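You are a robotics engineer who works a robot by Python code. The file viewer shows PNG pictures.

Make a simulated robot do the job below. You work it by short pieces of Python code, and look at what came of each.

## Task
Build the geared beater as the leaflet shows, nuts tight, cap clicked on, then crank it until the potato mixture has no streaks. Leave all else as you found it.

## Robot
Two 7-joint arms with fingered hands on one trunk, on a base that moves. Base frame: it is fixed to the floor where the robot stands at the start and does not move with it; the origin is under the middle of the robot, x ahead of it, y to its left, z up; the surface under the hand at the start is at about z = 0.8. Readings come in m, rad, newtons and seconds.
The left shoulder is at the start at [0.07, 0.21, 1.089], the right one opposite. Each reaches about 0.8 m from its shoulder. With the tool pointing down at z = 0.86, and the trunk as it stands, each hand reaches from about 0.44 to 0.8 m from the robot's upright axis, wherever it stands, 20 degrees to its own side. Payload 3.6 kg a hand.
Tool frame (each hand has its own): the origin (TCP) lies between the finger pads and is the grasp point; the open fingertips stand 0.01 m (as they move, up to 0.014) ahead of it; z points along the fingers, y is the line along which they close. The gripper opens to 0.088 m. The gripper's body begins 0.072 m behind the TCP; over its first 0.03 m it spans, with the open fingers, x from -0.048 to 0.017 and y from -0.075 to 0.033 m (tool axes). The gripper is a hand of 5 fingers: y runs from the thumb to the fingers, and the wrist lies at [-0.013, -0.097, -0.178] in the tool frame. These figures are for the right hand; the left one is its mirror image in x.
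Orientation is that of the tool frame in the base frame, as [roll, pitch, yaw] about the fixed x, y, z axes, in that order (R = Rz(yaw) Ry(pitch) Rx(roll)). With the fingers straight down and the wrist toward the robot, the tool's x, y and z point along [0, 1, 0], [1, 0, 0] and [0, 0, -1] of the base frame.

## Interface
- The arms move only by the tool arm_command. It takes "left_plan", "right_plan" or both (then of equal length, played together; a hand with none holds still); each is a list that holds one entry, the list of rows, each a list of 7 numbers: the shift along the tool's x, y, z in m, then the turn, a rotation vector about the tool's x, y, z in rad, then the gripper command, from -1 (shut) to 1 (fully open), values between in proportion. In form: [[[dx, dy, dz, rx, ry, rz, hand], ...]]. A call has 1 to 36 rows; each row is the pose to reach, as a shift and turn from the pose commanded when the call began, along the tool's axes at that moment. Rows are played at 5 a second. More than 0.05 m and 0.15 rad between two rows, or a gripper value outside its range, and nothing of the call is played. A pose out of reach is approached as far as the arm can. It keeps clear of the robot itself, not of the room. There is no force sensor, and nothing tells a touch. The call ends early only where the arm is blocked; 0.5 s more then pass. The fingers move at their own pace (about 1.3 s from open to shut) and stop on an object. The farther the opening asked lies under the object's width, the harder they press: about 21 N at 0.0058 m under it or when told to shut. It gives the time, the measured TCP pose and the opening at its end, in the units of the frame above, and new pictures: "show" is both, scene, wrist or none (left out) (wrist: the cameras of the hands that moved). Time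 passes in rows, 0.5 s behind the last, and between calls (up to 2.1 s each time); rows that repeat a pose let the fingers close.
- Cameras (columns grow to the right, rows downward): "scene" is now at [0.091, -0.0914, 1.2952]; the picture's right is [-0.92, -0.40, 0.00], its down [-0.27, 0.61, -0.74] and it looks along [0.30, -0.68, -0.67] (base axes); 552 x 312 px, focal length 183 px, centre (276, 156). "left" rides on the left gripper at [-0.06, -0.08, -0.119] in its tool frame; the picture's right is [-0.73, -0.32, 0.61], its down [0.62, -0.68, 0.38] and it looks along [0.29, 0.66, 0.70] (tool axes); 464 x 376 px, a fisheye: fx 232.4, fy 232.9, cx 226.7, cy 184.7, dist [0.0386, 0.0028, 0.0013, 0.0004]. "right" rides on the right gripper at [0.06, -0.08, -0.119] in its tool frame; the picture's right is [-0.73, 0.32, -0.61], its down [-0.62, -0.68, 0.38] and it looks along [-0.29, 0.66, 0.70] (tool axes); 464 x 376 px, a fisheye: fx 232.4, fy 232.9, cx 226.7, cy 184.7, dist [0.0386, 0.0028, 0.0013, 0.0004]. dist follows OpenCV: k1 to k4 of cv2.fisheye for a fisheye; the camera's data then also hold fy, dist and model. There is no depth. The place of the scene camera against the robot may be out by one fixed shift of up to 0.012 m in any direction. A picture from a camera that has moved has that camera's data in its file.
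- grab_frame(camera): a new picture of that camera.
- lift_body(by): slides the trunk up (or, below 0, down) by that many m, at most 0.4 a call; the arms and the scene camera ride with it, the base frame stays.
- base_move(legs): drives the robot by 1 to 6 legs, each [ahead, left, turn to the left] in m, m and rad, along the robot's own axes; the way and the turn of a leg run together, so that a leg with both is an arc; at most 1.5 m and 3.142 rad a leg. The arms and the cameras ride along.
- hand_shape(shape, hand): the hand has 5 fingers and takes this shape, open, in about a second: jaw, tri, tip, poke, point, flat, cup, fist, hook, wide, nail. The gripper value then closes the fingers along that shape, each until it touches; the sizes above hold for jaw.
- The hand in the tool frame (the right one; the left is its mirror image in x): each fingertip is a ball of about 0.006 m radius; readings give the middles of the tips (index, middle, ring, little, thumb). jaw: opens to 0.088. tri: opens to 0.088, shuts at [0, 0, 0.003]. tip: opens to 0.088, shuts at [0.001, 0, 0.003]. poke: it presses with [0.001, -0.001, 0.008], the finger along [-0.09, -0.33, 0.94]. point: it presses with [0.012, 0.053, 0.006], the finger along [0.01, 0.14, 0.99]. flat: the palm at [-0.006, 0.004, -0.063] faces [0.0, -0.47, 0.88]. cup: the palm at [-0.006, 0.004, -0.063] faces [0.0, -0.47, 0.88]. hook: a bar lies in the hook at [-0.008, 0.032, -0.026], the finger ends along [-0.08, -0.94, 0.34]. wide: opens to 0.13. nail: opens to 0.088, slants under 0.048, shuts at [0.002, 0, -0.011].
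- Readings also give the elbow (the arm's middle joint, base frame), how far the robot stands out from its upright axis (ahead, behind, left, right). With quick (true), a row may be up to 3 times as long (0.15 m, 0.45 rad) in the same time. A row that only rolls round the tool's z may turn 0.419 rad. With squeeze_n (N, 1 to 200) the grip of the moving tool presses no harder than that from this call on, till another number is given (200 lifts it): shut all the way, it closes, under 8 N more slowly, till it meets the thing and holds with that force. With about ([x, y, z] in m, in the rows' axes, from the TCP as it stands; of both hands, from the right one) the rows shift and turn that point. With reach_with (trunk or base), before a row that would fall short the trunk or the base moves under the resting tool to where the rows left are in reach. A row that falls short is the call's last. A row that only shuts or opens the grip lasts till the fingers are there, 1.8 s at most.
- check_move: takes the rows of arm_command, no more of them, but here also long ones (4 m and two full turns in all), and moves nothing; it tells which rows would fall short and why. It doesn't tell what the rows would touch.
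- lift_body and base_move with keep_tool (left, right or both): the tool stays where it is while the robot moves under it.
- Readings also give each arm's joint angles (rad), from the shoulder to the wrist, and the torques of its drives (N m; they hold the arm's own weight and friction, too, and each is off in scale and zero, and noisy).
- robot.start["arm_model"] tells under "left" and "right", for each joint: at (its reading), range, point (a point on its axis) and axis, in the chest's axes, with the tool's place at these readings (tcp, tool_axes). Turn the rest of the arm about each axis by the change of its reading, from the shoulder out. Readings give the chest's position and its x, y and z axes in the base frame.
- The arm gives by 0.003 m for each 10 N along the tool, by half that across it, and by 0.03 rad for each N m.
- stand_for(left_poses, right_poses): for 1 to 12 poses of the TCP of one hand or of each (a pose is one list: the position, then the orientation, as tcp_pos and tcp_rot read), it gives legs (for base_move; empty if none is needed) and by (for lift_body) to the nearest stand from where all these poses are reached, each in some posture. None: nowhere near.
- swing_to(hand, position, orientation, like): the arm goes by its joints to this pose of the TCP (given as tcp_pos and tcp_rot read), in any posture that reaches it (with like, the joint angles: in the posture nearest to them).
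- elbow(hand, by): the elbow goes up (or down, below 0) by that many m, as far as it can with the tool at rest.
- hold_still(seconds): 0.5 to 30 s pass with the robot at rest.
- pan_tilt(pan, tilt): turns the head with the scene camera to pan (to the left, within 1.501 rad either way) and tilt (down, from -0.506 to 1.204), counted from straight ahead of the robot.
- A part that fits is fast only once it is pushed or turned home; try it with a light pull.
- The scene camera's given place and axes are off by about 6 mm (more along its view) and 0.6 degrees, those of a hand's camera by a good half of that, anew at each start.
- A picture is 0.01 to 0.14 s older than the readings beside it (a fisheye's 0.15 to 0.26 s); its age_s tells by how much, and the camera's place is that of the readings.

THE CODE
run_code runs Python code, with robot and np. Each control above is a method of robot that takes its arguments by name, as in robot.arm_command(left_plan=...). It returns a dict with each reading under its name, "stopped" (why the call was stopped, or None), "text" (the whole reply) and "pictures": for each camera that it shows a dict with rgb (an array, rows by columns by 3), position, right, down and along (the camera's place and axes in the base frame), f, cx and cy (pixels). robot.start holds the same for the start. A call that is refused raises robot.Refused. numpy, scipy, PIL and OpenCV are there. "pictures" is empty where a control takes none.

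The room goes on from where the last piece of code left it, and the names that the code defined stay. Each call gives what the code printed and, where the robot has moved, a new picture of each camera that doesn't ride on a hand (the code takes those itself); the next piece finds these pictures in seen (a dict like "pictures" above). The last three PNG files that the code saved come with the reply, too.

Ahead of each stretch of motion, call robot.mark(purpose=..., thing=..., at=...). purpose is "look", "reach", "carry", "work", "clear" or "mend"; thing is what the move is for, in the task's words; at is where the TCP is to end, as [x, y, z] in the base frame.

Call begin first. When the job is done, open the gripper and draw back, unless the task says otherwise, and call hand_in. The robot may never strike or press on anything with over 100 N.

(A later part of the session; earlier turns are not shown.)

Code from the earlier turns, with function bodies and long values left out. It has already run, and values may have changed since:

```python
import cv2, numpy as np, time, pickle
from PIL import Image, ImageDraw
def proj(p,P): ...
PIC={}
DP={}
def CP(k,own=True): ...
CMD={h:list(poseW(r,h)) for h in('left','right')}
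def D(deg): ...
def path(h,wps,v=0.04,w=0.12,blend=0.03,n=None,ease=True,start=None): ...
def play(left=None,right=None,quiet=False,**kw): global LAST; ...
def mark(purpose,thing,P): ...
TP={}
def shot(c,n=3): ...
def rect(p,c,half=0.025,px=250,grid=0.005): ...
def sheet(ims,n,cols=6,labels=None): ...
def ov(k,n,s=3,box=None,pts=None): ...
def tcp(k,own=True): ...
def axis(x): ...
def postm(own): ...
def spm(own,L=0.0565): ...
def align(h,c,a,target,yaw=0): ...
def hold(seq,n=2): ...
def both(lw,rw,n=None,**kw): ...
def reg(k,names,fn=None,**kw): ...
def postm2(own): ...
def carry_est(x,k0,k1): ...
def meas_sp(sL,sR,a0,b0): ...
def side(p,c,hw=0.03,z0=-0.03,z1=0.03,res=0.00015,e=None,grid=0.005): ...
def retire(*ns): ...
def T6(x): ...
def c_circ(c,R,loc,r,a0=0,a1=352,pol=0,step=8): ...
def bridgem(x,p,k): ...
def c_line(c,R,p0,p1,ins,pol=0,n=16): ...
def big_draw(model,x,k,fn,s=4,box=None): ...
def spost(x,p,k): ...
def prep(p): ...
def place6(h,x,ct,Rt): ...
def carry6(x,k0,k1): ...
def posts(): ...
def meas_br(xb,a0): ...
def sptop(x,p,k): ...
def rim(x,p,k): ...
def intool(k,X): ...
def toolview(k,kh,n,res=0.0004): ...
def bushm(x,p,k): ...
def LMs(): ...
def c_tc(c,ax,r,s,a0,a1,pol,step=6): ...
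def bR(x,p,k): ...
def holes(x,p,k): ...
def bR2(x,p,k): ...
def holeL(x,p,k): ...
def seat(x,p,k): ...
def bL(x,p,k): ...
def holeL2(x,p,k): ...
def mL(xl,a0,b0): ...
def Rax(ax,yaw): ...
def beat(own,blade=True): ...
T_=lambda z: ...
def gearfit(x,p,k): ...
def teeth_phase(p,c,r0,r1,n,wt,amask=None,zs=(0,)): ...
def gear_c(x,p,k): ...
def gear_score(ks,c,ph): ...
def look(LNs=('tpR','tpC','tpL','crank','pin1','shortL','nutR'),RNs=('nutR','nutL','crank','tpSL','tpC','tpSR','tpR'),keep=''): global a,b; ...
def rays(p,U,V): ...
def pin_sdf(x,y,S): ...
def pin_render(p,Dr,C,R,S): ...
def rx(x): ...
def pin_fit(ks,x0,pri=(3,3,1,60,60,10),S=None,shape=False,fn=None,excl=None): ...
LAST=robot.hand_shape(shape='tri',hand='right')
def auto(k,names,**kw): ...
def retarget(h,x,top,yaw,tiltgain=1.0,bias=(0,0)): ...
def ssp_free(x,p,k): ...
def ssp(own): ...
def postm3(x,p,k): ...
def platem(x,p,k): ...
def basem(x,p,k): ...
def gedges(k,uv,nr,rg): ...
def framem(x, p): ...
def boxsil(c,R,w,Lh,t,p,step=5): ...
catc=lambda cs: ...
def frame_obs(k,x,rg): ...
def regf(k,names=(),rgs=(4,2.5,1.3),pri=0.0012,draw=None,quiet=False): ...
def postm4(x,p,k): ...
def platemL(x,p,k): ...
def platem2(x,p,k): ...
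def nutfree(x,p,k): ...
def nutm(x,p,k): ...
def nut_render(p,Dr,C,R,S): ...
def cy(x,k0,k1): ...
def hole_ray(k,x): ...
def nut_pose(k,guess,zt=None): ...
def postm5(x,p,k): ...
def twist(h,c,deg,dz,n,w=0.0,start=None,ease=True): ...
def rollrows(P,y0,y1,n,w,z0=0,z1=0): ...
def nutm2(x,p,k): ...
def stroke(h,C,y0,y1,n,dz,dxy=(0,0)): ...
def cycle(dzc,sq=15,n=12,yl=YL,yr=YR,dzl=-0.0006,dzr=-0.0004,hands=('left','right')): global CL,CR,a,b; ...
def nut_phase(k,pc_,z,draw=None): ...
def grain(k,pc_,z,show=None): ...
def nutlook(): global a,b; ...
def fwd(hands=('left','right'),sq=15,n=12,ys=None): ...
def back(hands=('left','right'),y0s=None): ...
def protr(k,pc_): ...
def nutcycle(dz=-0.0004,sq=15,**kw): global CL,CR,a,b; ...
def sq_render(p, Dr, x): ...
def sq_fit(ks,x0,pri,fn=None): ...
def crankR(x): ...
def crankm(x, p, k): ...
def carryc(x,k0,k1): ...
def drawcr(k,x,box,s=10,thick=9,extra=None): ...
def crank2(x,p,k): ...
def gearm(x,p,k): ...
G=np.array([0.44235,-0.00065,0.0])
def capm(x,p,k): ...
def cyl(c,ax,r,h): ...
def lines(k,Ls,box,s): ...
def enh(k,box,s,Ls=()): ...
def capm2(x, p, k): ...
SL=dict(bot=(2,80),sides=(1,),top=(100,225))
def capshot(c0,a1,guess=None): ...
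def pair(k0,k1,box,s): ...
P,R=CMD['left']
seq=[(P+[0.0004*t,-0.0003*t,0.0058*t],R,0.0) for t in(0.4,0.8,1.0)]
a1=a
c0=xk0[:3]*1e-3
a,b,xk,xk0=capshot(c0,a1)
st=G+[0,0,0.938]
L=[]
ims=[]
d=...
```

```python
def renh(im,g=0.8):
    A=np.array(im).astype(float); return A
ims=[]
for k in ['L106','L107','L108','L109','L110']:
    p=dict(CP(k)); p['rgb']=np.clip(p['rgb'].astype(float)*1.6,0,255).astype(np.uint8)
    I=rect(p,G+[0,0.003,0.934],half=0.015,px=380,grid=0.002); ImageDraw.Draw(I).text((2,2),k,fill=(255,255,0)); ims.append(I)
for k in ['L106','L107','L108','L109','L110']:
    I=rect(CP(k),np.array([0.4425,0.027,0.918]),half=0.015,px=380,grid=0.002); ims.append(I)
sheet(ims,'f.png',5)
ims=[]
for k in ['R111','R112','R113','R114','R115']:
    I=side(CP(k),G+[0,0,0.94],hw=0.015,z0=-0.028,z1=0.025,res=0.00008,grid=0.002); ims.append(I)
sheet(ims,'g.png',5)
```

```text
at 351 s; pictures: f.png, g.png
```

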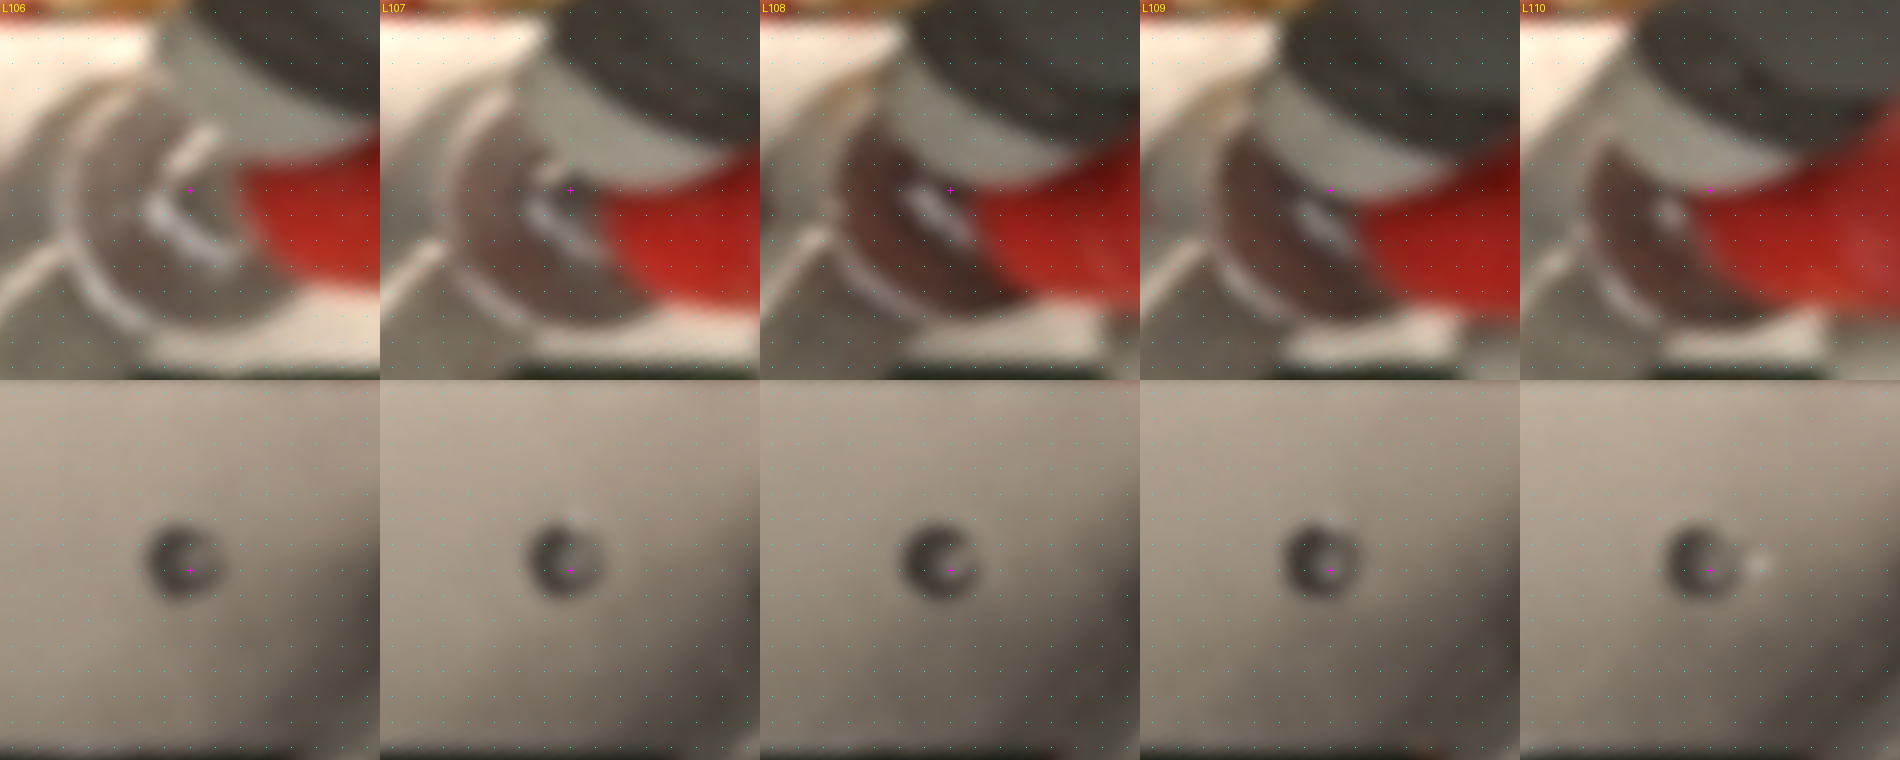

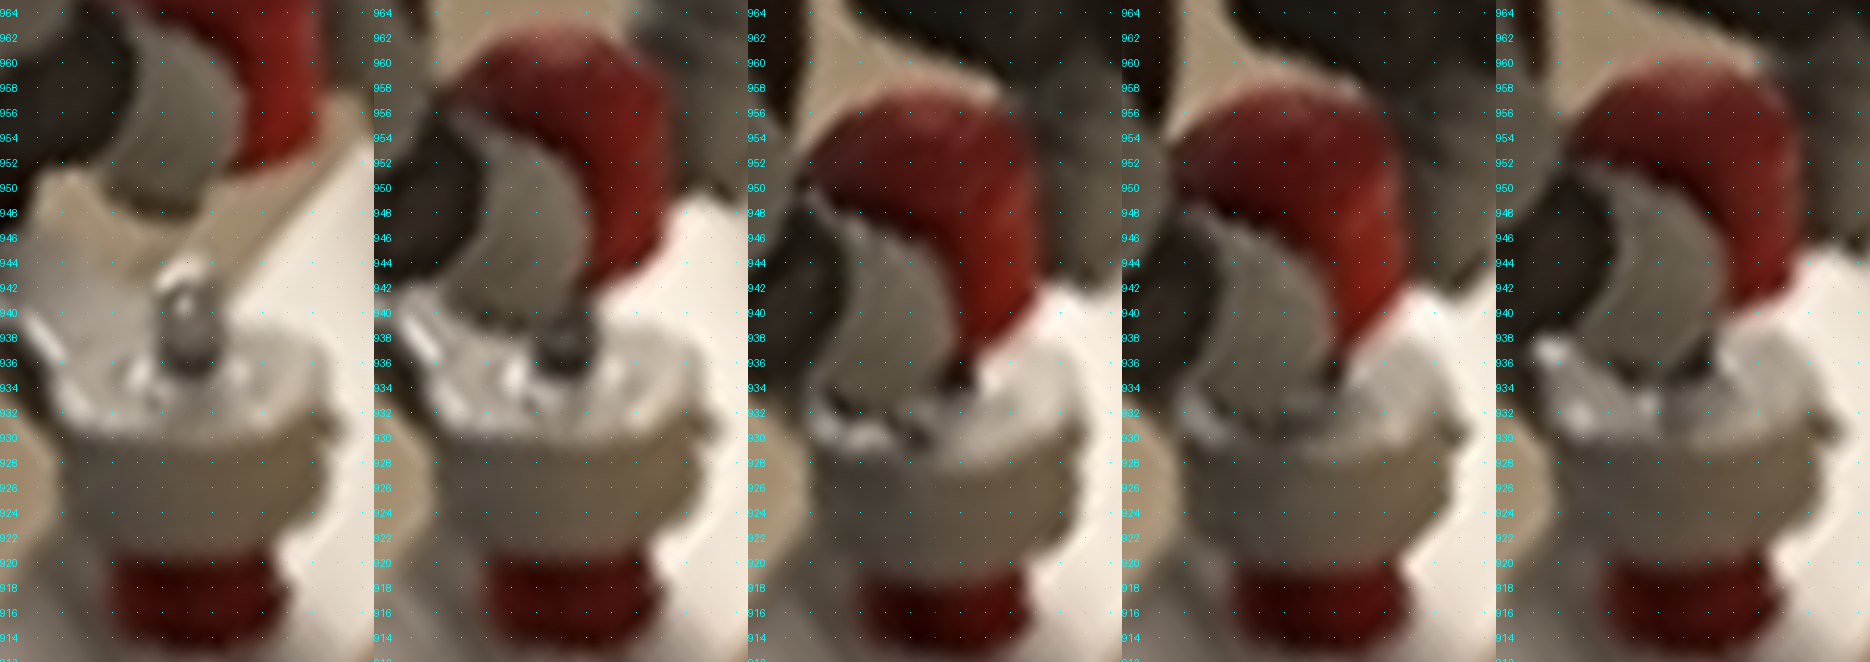

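```python
P,R=CMD['left']
d=np.array([-0.0007,-0.0001,0])
seq=[(P+d+[0,0,-z],R,0.0) for z in(0.0003,0.0015,0.003,0.0045)]
mark('mend','red cap',seq[-1][0])
play(left=hold(seq,1),squeeze_n=8)
a1=a; c0=xk0[:3]*1e-3
a,b,xk,xk0=capshot(c0,a1)
print(intool(a,xk0[:3]*1e-3),tcp(a)[0],TP[a]['tips'][[0,1,4]],LAST['left_joint torques'])
def views(ka,kb):
    ims=[]
    for k in ka:
        p=dict(CP(k)); p['rgb']=np.clip(p['rgb'].astype(float)*1.6,0,255).astype(np.uint8)
        I=rect(p,G+[0,0.003,0.934],half=0.015,px=380,grid=0.002); ImageDraw.Draw(I).text((2,2),k,fill=(255,255,0)); ims.append(I)
    for k in kb: ims.append(side(CP(k),G+[0,0,0.94],hw=0.015,z0=-0.028,z1=0.025,res=0.00008,grid=0.002))
    sheet(ims,'g.png',len(ims))
views(['L110',a],['R115',b])
```

```text
l: at [441.2  -0.8 943.6] yaw -122.0 meas-cmd [-0.5 -0.8  0.2] rot [-1. -2.  1.] w 8.9 q [1.477, 0.408, -1.813, 1.515, 2.162, -1.028, -1.281]
regf L111 78 0 [ 0.9 -0.3 -0.  -0.7 -1.4 -0.3] sd [0.4 0.4 0.4 1.6 1.8 1.2] med 0.13
regf R116 69 0 [ 0.9 -0.3  1.7 -1.2  1.3 -1.8] sd [0.7 0.8 0.7 2.1 2.1 1.8] med 0.17
[0.4407 0.0009 0.9408]
  x [440.9    0.4  939.99  17.55 -42.73   9.07  11.47   4.21] sd [ 0.2   0.3   0.18 46.81 31.71  0.07  0.17  0.25] med 0.12 n 60/66
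  x [440.63   0.26 939.99   0.    -0.     9.05  11.45   4.24] sd [0.09 0.15 0.17 0.01 0.01 0.07 0.17 0.25] med 0.13 n 60/66
[-0.7 -1.1  5. ] [ 0.4408 -0.0011  0.9449] [[-0.0067  0.01    0.0033]
 [ 0.0075  0.0098  0.0027]
 [-0.0001 -0.0124  0.0028]] [13.45, 0.07, 5.45, 0.56, 0.4, 0.14, -0.03]
at 352 s; pictures: scene, f.png, g.png
```

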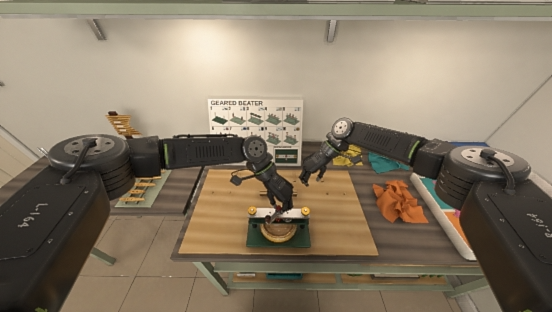

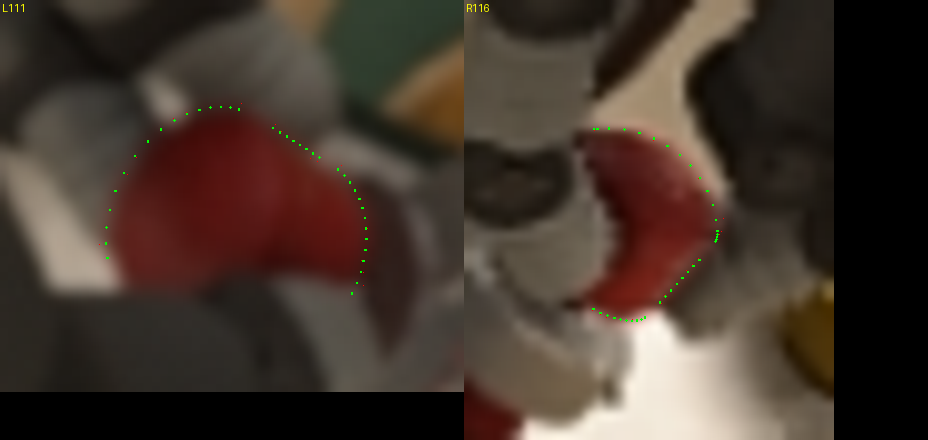

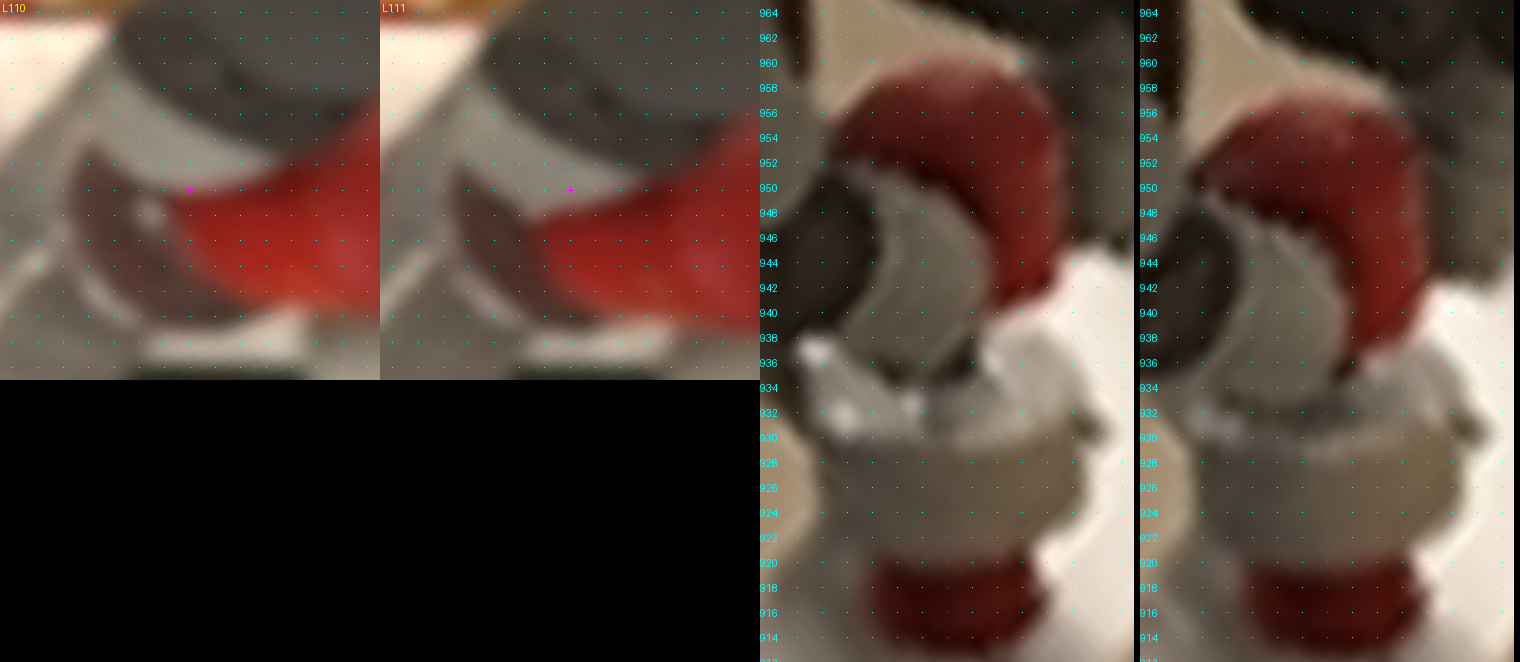

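```python
P,R=CMD['left']
d=np.array([0.0002,0.0,0])
seq=[(P+d+[0,0,-z],R,0.0) for z in(0.0012,0.0026,0.0038)]
mark('work','red cap',seq[-1][0])
play(left=hold(seq,1),squeeze_n=8)
a1=a; b1=b; c0=xk0[:3]*1e-3
a,b,xk,xk0=capshot(c0,a1)
print(intool(a,xk0[:3]*1e-3),tcp(a)[0],TP[a]['tips'][[0,1,4]],LAST['left_joint torques'])
views([a1,a],[b1,b])
```

```text
l: at [440.5  -0.8 941.1] yaw -121.8 meas-cmd [-1.4 -0.7  1.5] rot [-3.  0.  3.] w 9.0 q [1.47, 0.407, -1.813, 1.508, 2.161, -1.028, -1.286]
regf L112 73 0 [ 1.   0.5  0.2 -0.  -0.7 -0.3] sd [0.4 0.4 0.4 1.4 1.6 1.2] med 0.11
regf R117 68 0 [ 1.   0.1  1.5 -1.   1.6 -2.1] sd [0.7 0.7 0.7 1.9 2.4 1.8] med 0.16
[0.441  0.0003 0.9369]
  x [441.48   0.23 936.6   10.31 -52.37   9.09  11.48   4.18] sd [ 0.21  0.32  0.26 50.31 32.98  0.07  0.18  0.27] med 0.12 n 47/52
  x [441.17   0.12 936.56   0.    -0.     9.09  11.46   4.2 ] sd [0.1  0.2  0.26 0.01 0.01 0.07 0.18 0.27] med 0.15 n 47/52
[-0.5 -1.1  5.3] [ 0.4412 -0.001   0.9418] [[-0.0067  0.01    0.0033]
 [ 0.0075  0.0098  0.0027]
 [-0.0001 -0.0124  0.0028]] [12.8, 0.26, 4.94, 0.33, 0.2, 0.01, 0.03]
at 353 s; pictures: scene, f.png, g.png
```

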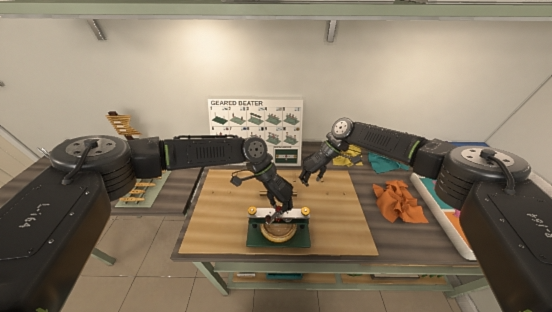

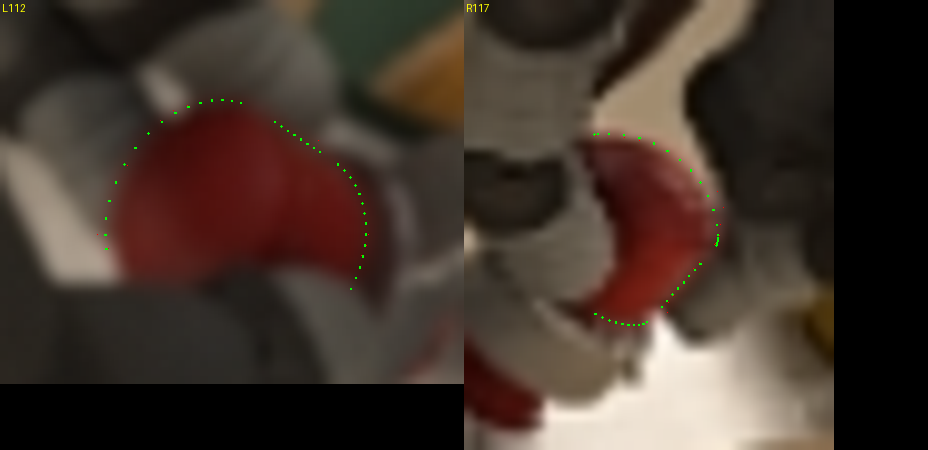

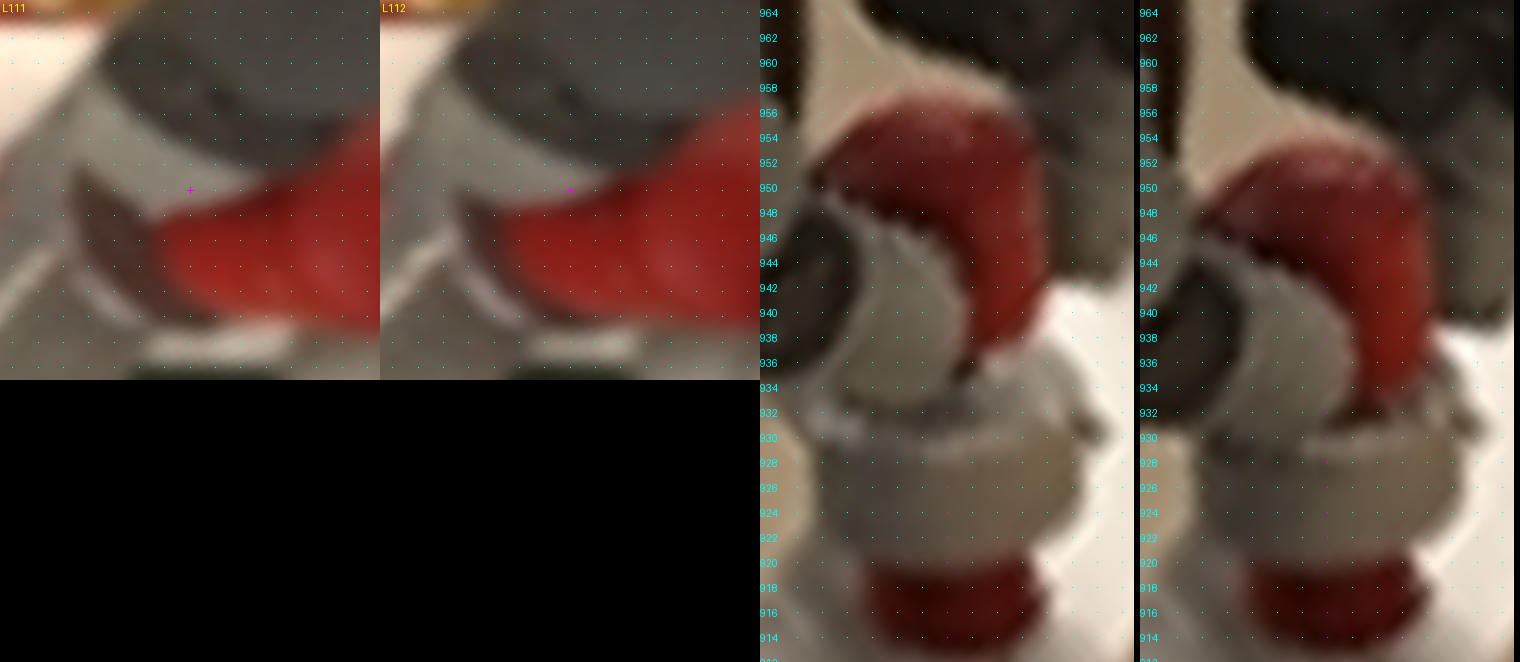

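```python
P,R=CMD['left']
Pt=np.array([0.4416,-0.0002,0.9665])-D(-122)@np.array([0,0.001,0]); off=tcp(a)[0]-P; off[2]=0
print(off)
seq=[(P+[0,0,0.0015],R,0.022),(P+[0,0,0.004],R,0.026)]
seq+=path('left',[(P+[0,0,0.020],R,0.024),(Pt,D(-122),0.012)],n=3,ease=False,start=seq[-1])
seq+=[(Pt,D(-122),0.0)]
mark('reach','red cap',Pt)
play(left=seq,squeeze_n=25)
a1=a; b1=b
SLold=SL; SL=dict(bot=(2,80),sides=(1,),top=(100,130)); SR=dict(bot=(-70,80),sides=(1,-1),top=(100,130))
a,b,xk,xk0=capshot(c0,a1,guess=np.array([0.4412,0.0001,0.9358]))
print(intool(a,xk0[:3]*1e-3),tcp(a)[0],TP[a]['tips'][[0,1,4]],LAST['left_joint torques'])
views([a1,a],[b1,b])
```

```text
[-0.0008 -0.001   0.    ]
l: at [441.1  -0.4 965.9] yaw -122.1 meas-cmd [-1.  -1.1 -0.6] rot [-6.  3. -1.] w 0.0 q [1.532, 0.431, -1.812, 1.567, 2.171, -1.019, -1.253]
regf L113 84 0 [ 0.5 -0.6 -0.6 -0.1 -0.3 -0.4] sd [0.4 0.4 0.4 1.4 1.4 1.2] med 0.13
regf R118 72 0 [ 0.9  0.2  1.6 -0.8  1.6 -2. ] sd [0.7 0.6 0.7 1.8 2.2 1.8] med 0.19
[0.4412 0.0001 0.9358]
  x [440.94   3.23 935.35  54.18  50.41   9.09  11.49   4.25] sd [ 0.21  0.37  0.24 49.1  32.01  0.07  0.19  0.3 ] med 0.22 n 54/67
  x [441.23   3.12 935.33   0.     0.     9.08  11.49   4.25] sd [0.1  0.15 0.18 0.01 0.01 0.07 0.19 0.3 ] med 0.15 n 52/60
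[-2.8 -3.9 30.5] [ 0.4417 -0.0016  0.9659] [[-0.0078 -0.001   0.0018]
 [ 0.0082  0.0018  0.0023]
 [-0.0002  0.0011  0.0002]] [14.22, 0.6, 5.85, 0.2, 0.34, 0.12, 0.07]
at 358 s; pictures: scene, f.png, g.png
```

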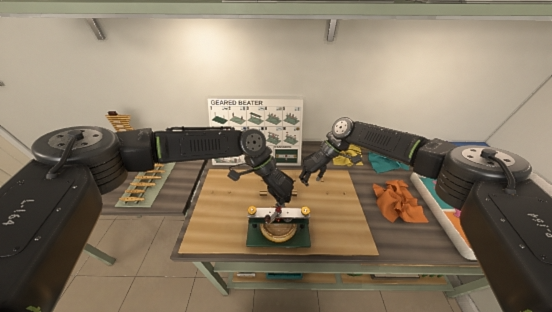

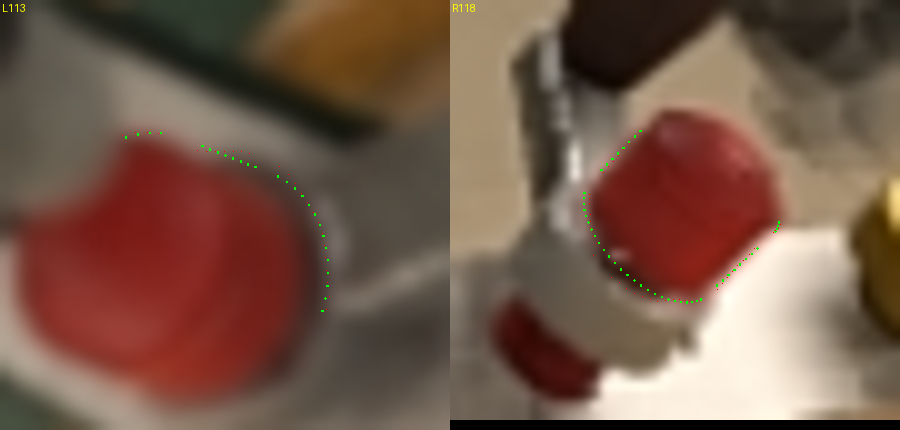

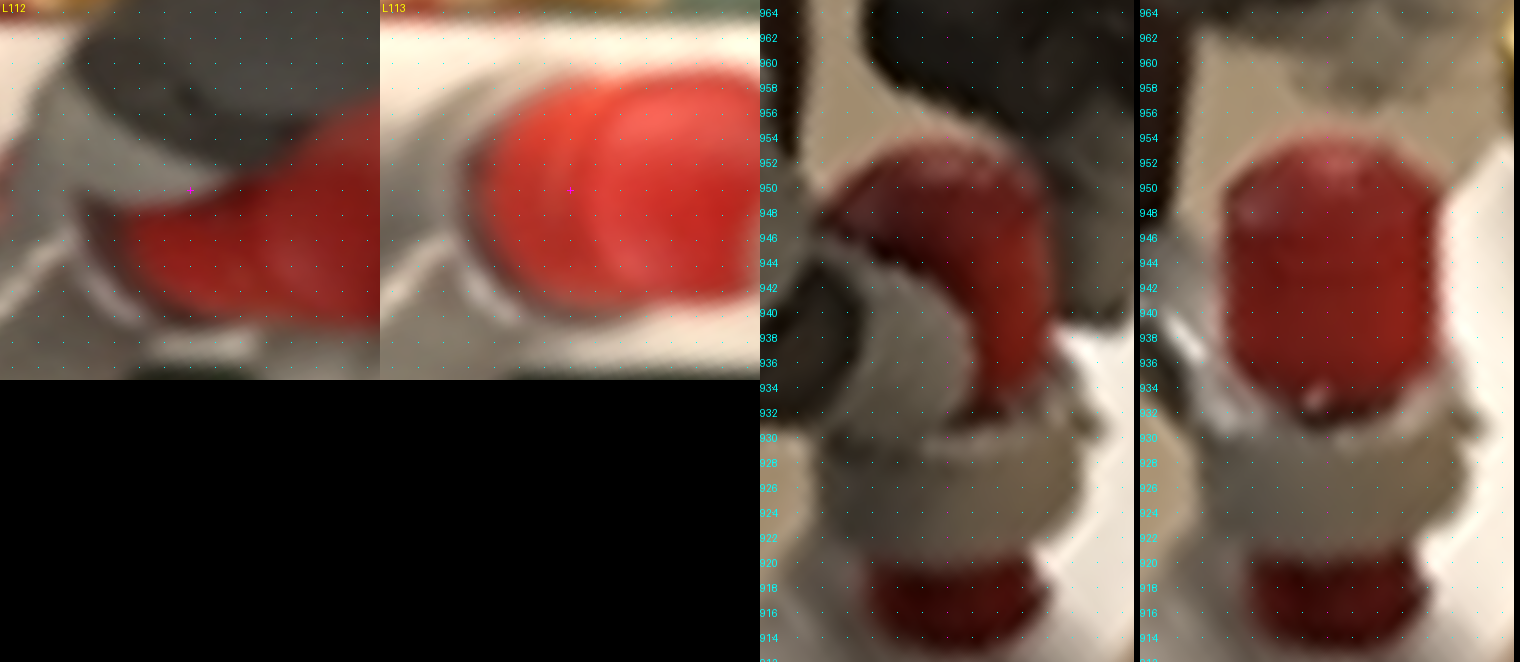

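```python
Pm,Rm=tcp(a); tips=Pm+TP[a]['tips']@Rm.T; print(tips)
Pm2,Rm2=TP[a]['meas']; print(Pm2+TP[a]['tips']@Rm2.T)
pts={n:t for n,t in zip('imrlt',tips)}; pts['top']=np.array([.4417,.0003,.952])
sheet([ov(a,None,8,box=(180,170,290,280),pts=pts),ov(b,None,11,box=(205,20,285,100),pts=pts)],'f.png',2)
```

```text
[[ 0.4356  0.0034  0.9641]
 [ 0.4476 -0.0075  0.9636]
 [ 0.4626 -0.0072  1.0144]
 [ 0.4706 -0.0106  1.0191]
 [ 0.4409 -0.0024  0.9657]]
[[ 0.4351  0.0045  0.9641]
 [ 0.4471 -0.0063  0.9636]
 [ 0.462  -0.0059  1.0145]
 [ 0.47   -0.0093  1.0192]
 [ 0.4404 -0.0013  0.9657]]
at 358 s; pictures: f.png
```

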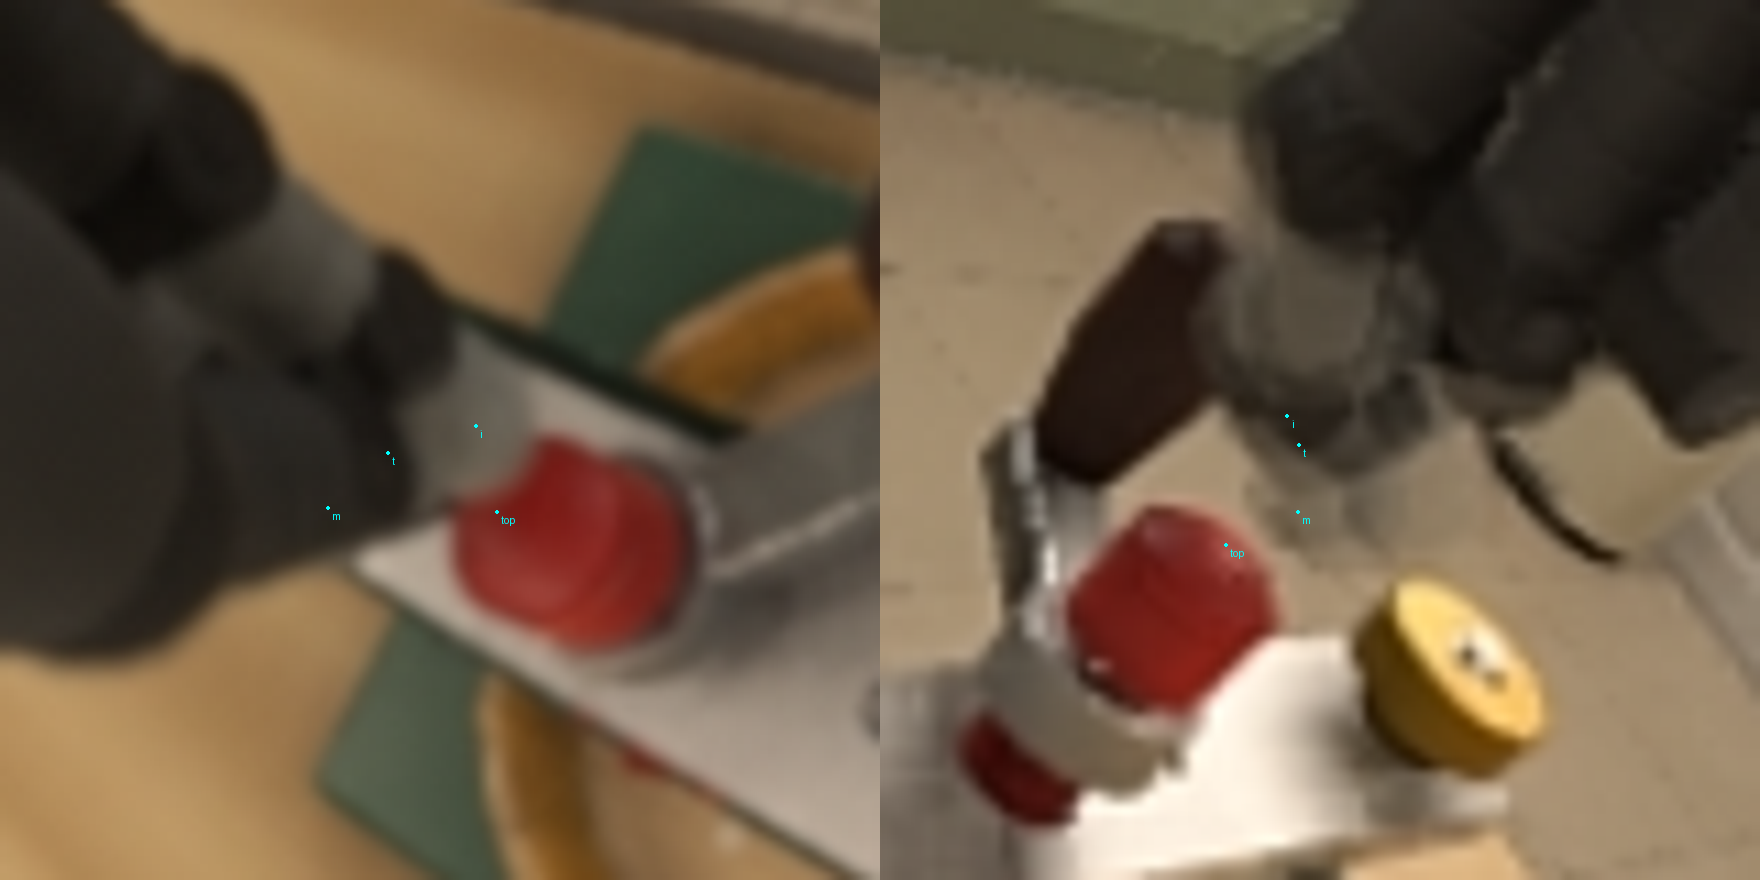

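```python
a=shot('L',1); b=shot('R',1); regf(a,[],pri=0.0008); DP[b]=DP['R111'].copy(); regf(b,[],pri=0.0008)
r=robot.grab_frame(camera='right'); print([k for k in r]); print(r.get('left_fingertips'), r.get('left_width'))
sheet([ov(a,None,8,box=(180,170,290,280),pts=pts),ov(b,None,11,box=(205,20,285,100),pts=pts)],'f.png',2)
Image.fromarray(r['pictures']['right']['rgb']).crop((205,20,285,100)).resize((880,880),Image.BICUBIC).save('g.png')
```

```text
regf L114 85 0 [ 0.4 -0.5 -0.6 -0.2 -0.4 -0.7] sd [0.4 0.4 0.4 1.4 1.4 1.3] med 0.17
regf R119 73 0 [ 0.9 -0.3  1.5 -1.   1.5 -1.7] sd [0.7 0.8 0.7 1.9 2.2 1.7] med 0.17
['stopped', 'text', 'taken', 'pictures']
None None
at 361 s; pictures: f.png, g.png
```

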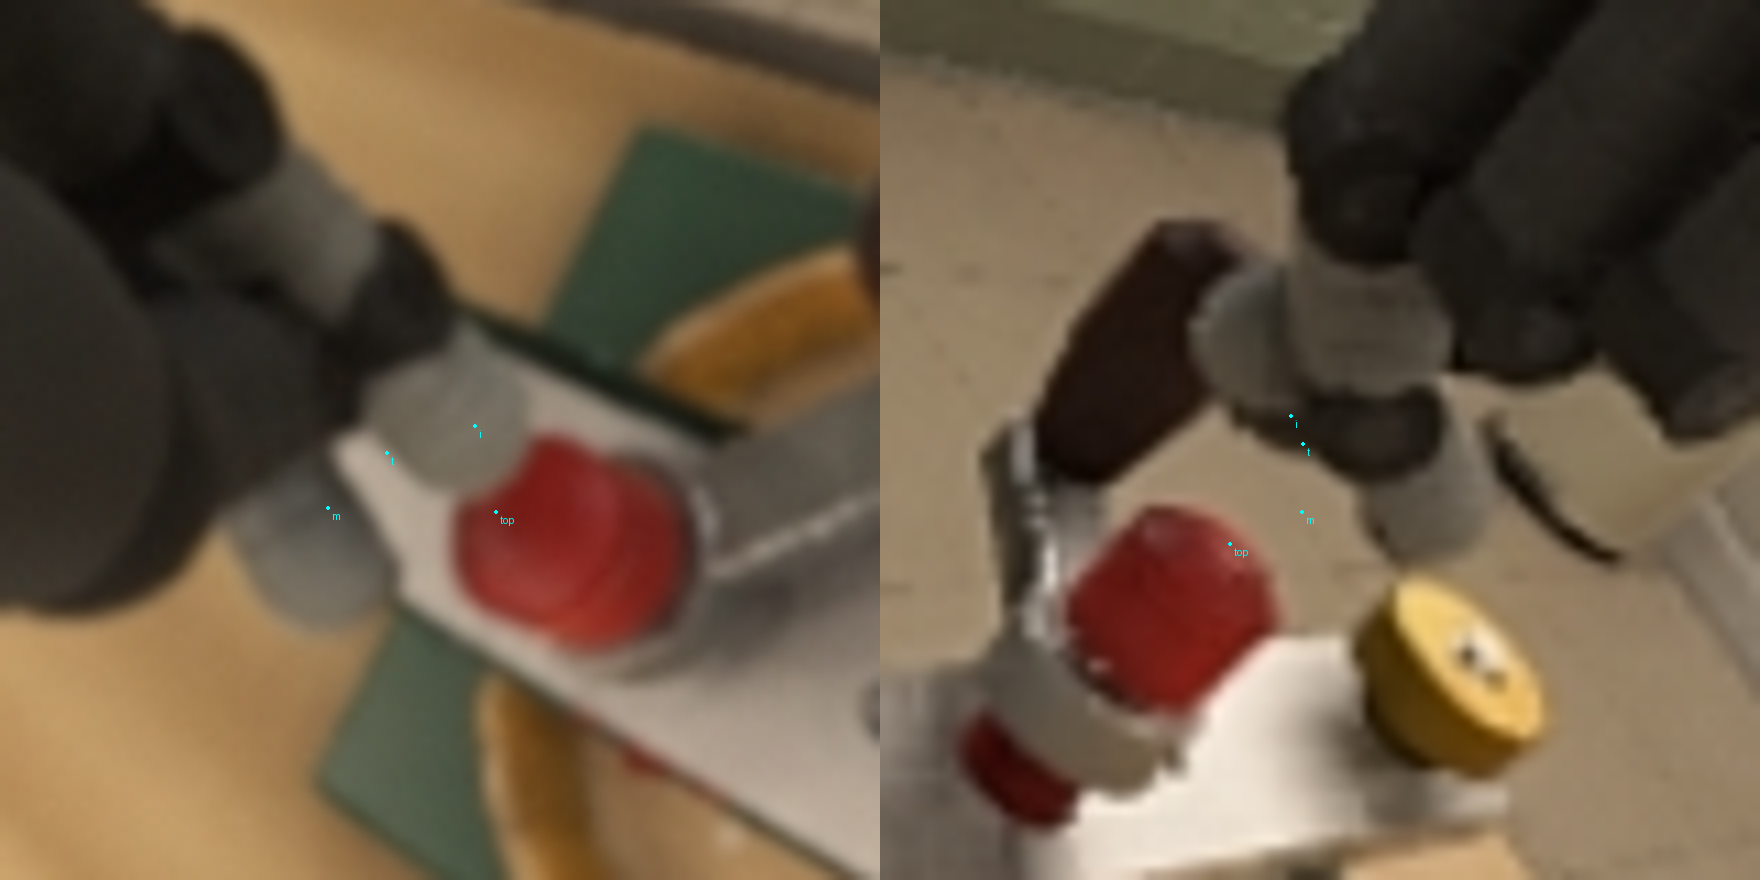

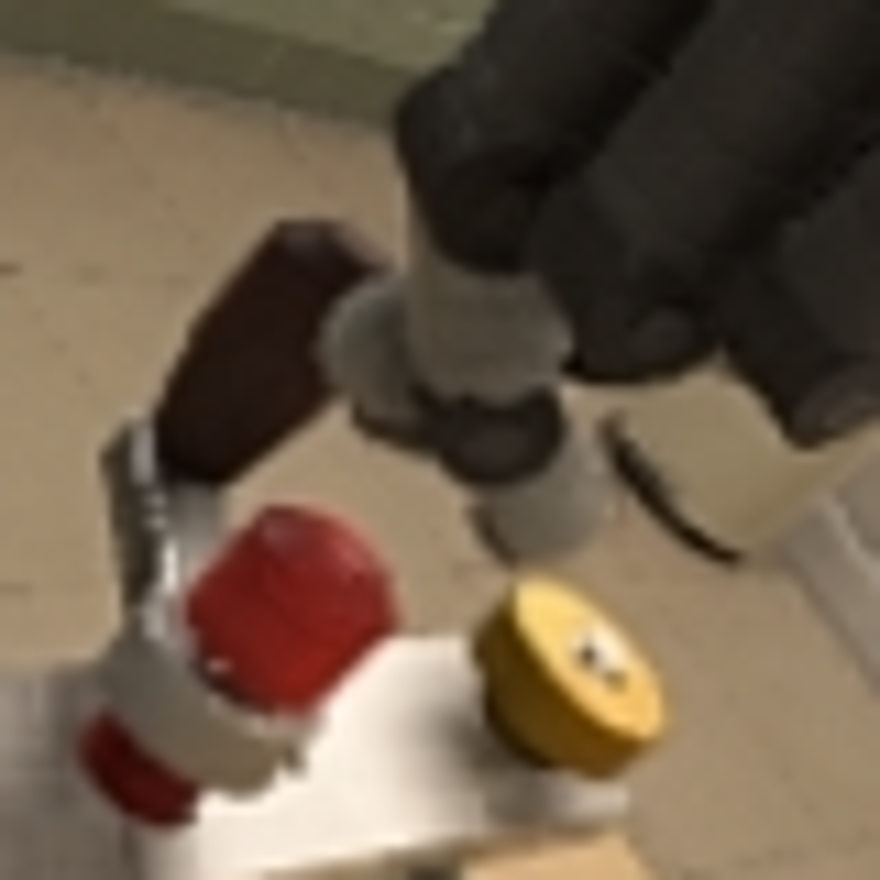

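```python
P,R=CMD['left']
P2=P+[0.0003,0.0018,0.0]
seq=[(P2,R,0.016),(P2,R,0.016),(P2,R,0.004),(P2,R,0.004)]
mark('mend','red cap',P2)
play(left=seq,squeeze_n=15)
a=shot('L',1); b=shot('R',1); regf(a,[],pri=0.0008); DP[b]=DP['R111'].copy(); regf(b,[],pri=0.0008)
Pm,Rm=tcp(a); tips=Pm+TP[a]['tips']@Rm.T; print(TP[a]['tips'],tips,Pm)
pts={n:t for n,t in zip('imrlt',tips)}; pts['top']=np.array([.4417,.0003,.952])
sheet([ov(a,None,8,box=(180,170,290,280),pts=pts),ov(b,None,11,box=(205,20,285,100),pts=pts)],'f.png',2)
```

```text
l: at [441.9   1.3 965.8] yaw -122.1 meas-cmd [-0.5 -1.1 -0.7] rot [-6.  3. -1.] w 2.0 q [1.532, 0.438, -1.812, 1.574, 2.169, -1.021, -1.255]
regf L115 86 0 [ 0.6 -0.3 -1.3  0.1  0.4 -1.3] sd [0.4 0.4 0.4 1.4 1.4 1.4] med 0.12
regf R120 73 0 [ 1.   0.2  1.5 -0.9  1.9 -2.1] sd [0.7 0.6 0.7 1.8 2.4 1.8] med 0.15
[[-0.0056  0.0015  0.0002]
 [ 0.0087 -0.0038 -0.0032]
 [ 0.0216 -0.0059 -0.0462]
 [ 0.0312 -0.0071 -0.052 ]
 [ 0.0011  0.0087 -0.0044]] [[ 0.4354  0.0025  0.9656]
 [ 0.4503 -0.0006  0.969 ]
 [ 0.4625 -0.0055  1.012 ]
 [ 0.4713 -0.0095  1.0177]
 [ 0.4373 -0.0071  0.9702]] [0.4409 0.0008 0.9658]
at 363 s; pictures: scene, f.png
```

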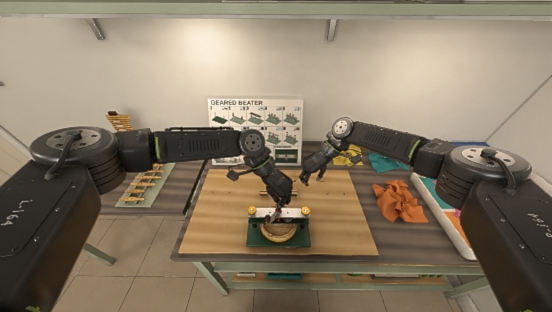

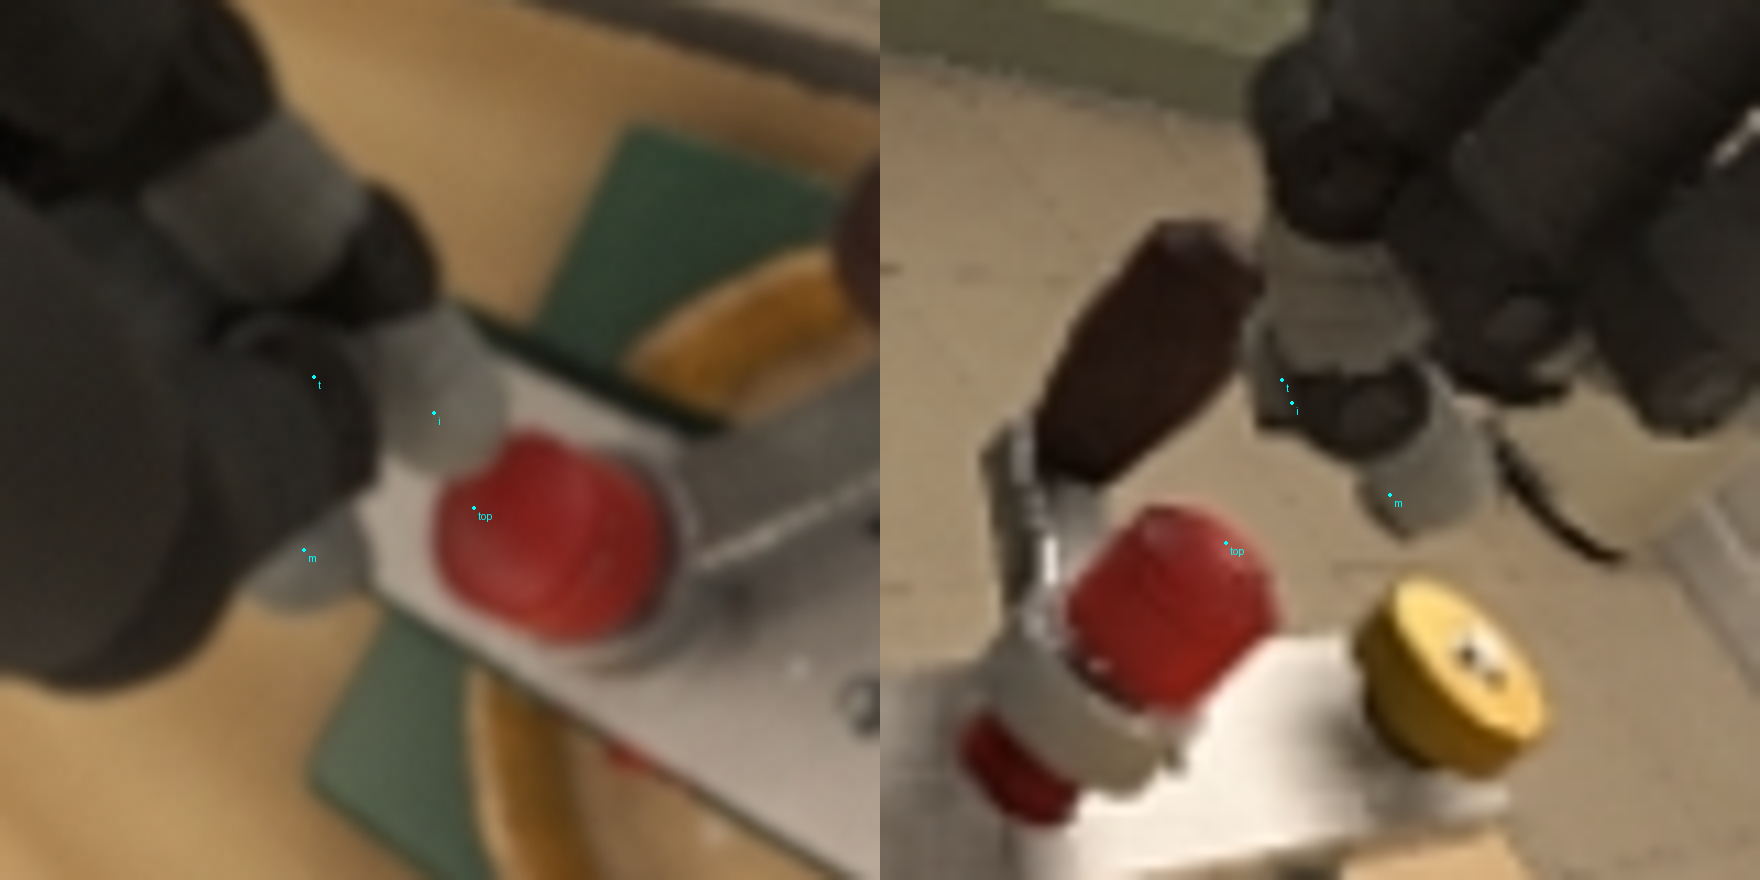

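```python
P,R=CMD['left']
P2=P+[0.0,0.0,0.001]
seq=[(P2,R,0.04),(P2,R,0.04)]
mark('mend','red cap',P2)
play(left=seq,squeeze_n=30)
print(LAST['left_fingertips'])
a=shot('L',1); b=shot('R',1)
sheet([ov(a,None,6,box=(160,140,310,290),pts={}),ov(b,None,11,box=(205,20,285,100),pts={})],'f.png',2)
```

```text
l: at [441.9   0.2 968.1] yaw -122.1 meas-cmd [-0.6 -2.2  0.6] rot [-6.  3. -1.] w 38.2 q [1.534, 0.438, -1.81, 1.573, 2.171, -1.023, -1.253]
[[-0.0066, 0.0265, 0.0028], [0.0069, 0.0255, 0.0043], [0.0216, -0.0059, -0.0462], [0.0312, -0.0071, -0.052], [0.0002, -0.0269, 0.0023]]
at 364 s; pictures: scene, f.png
```

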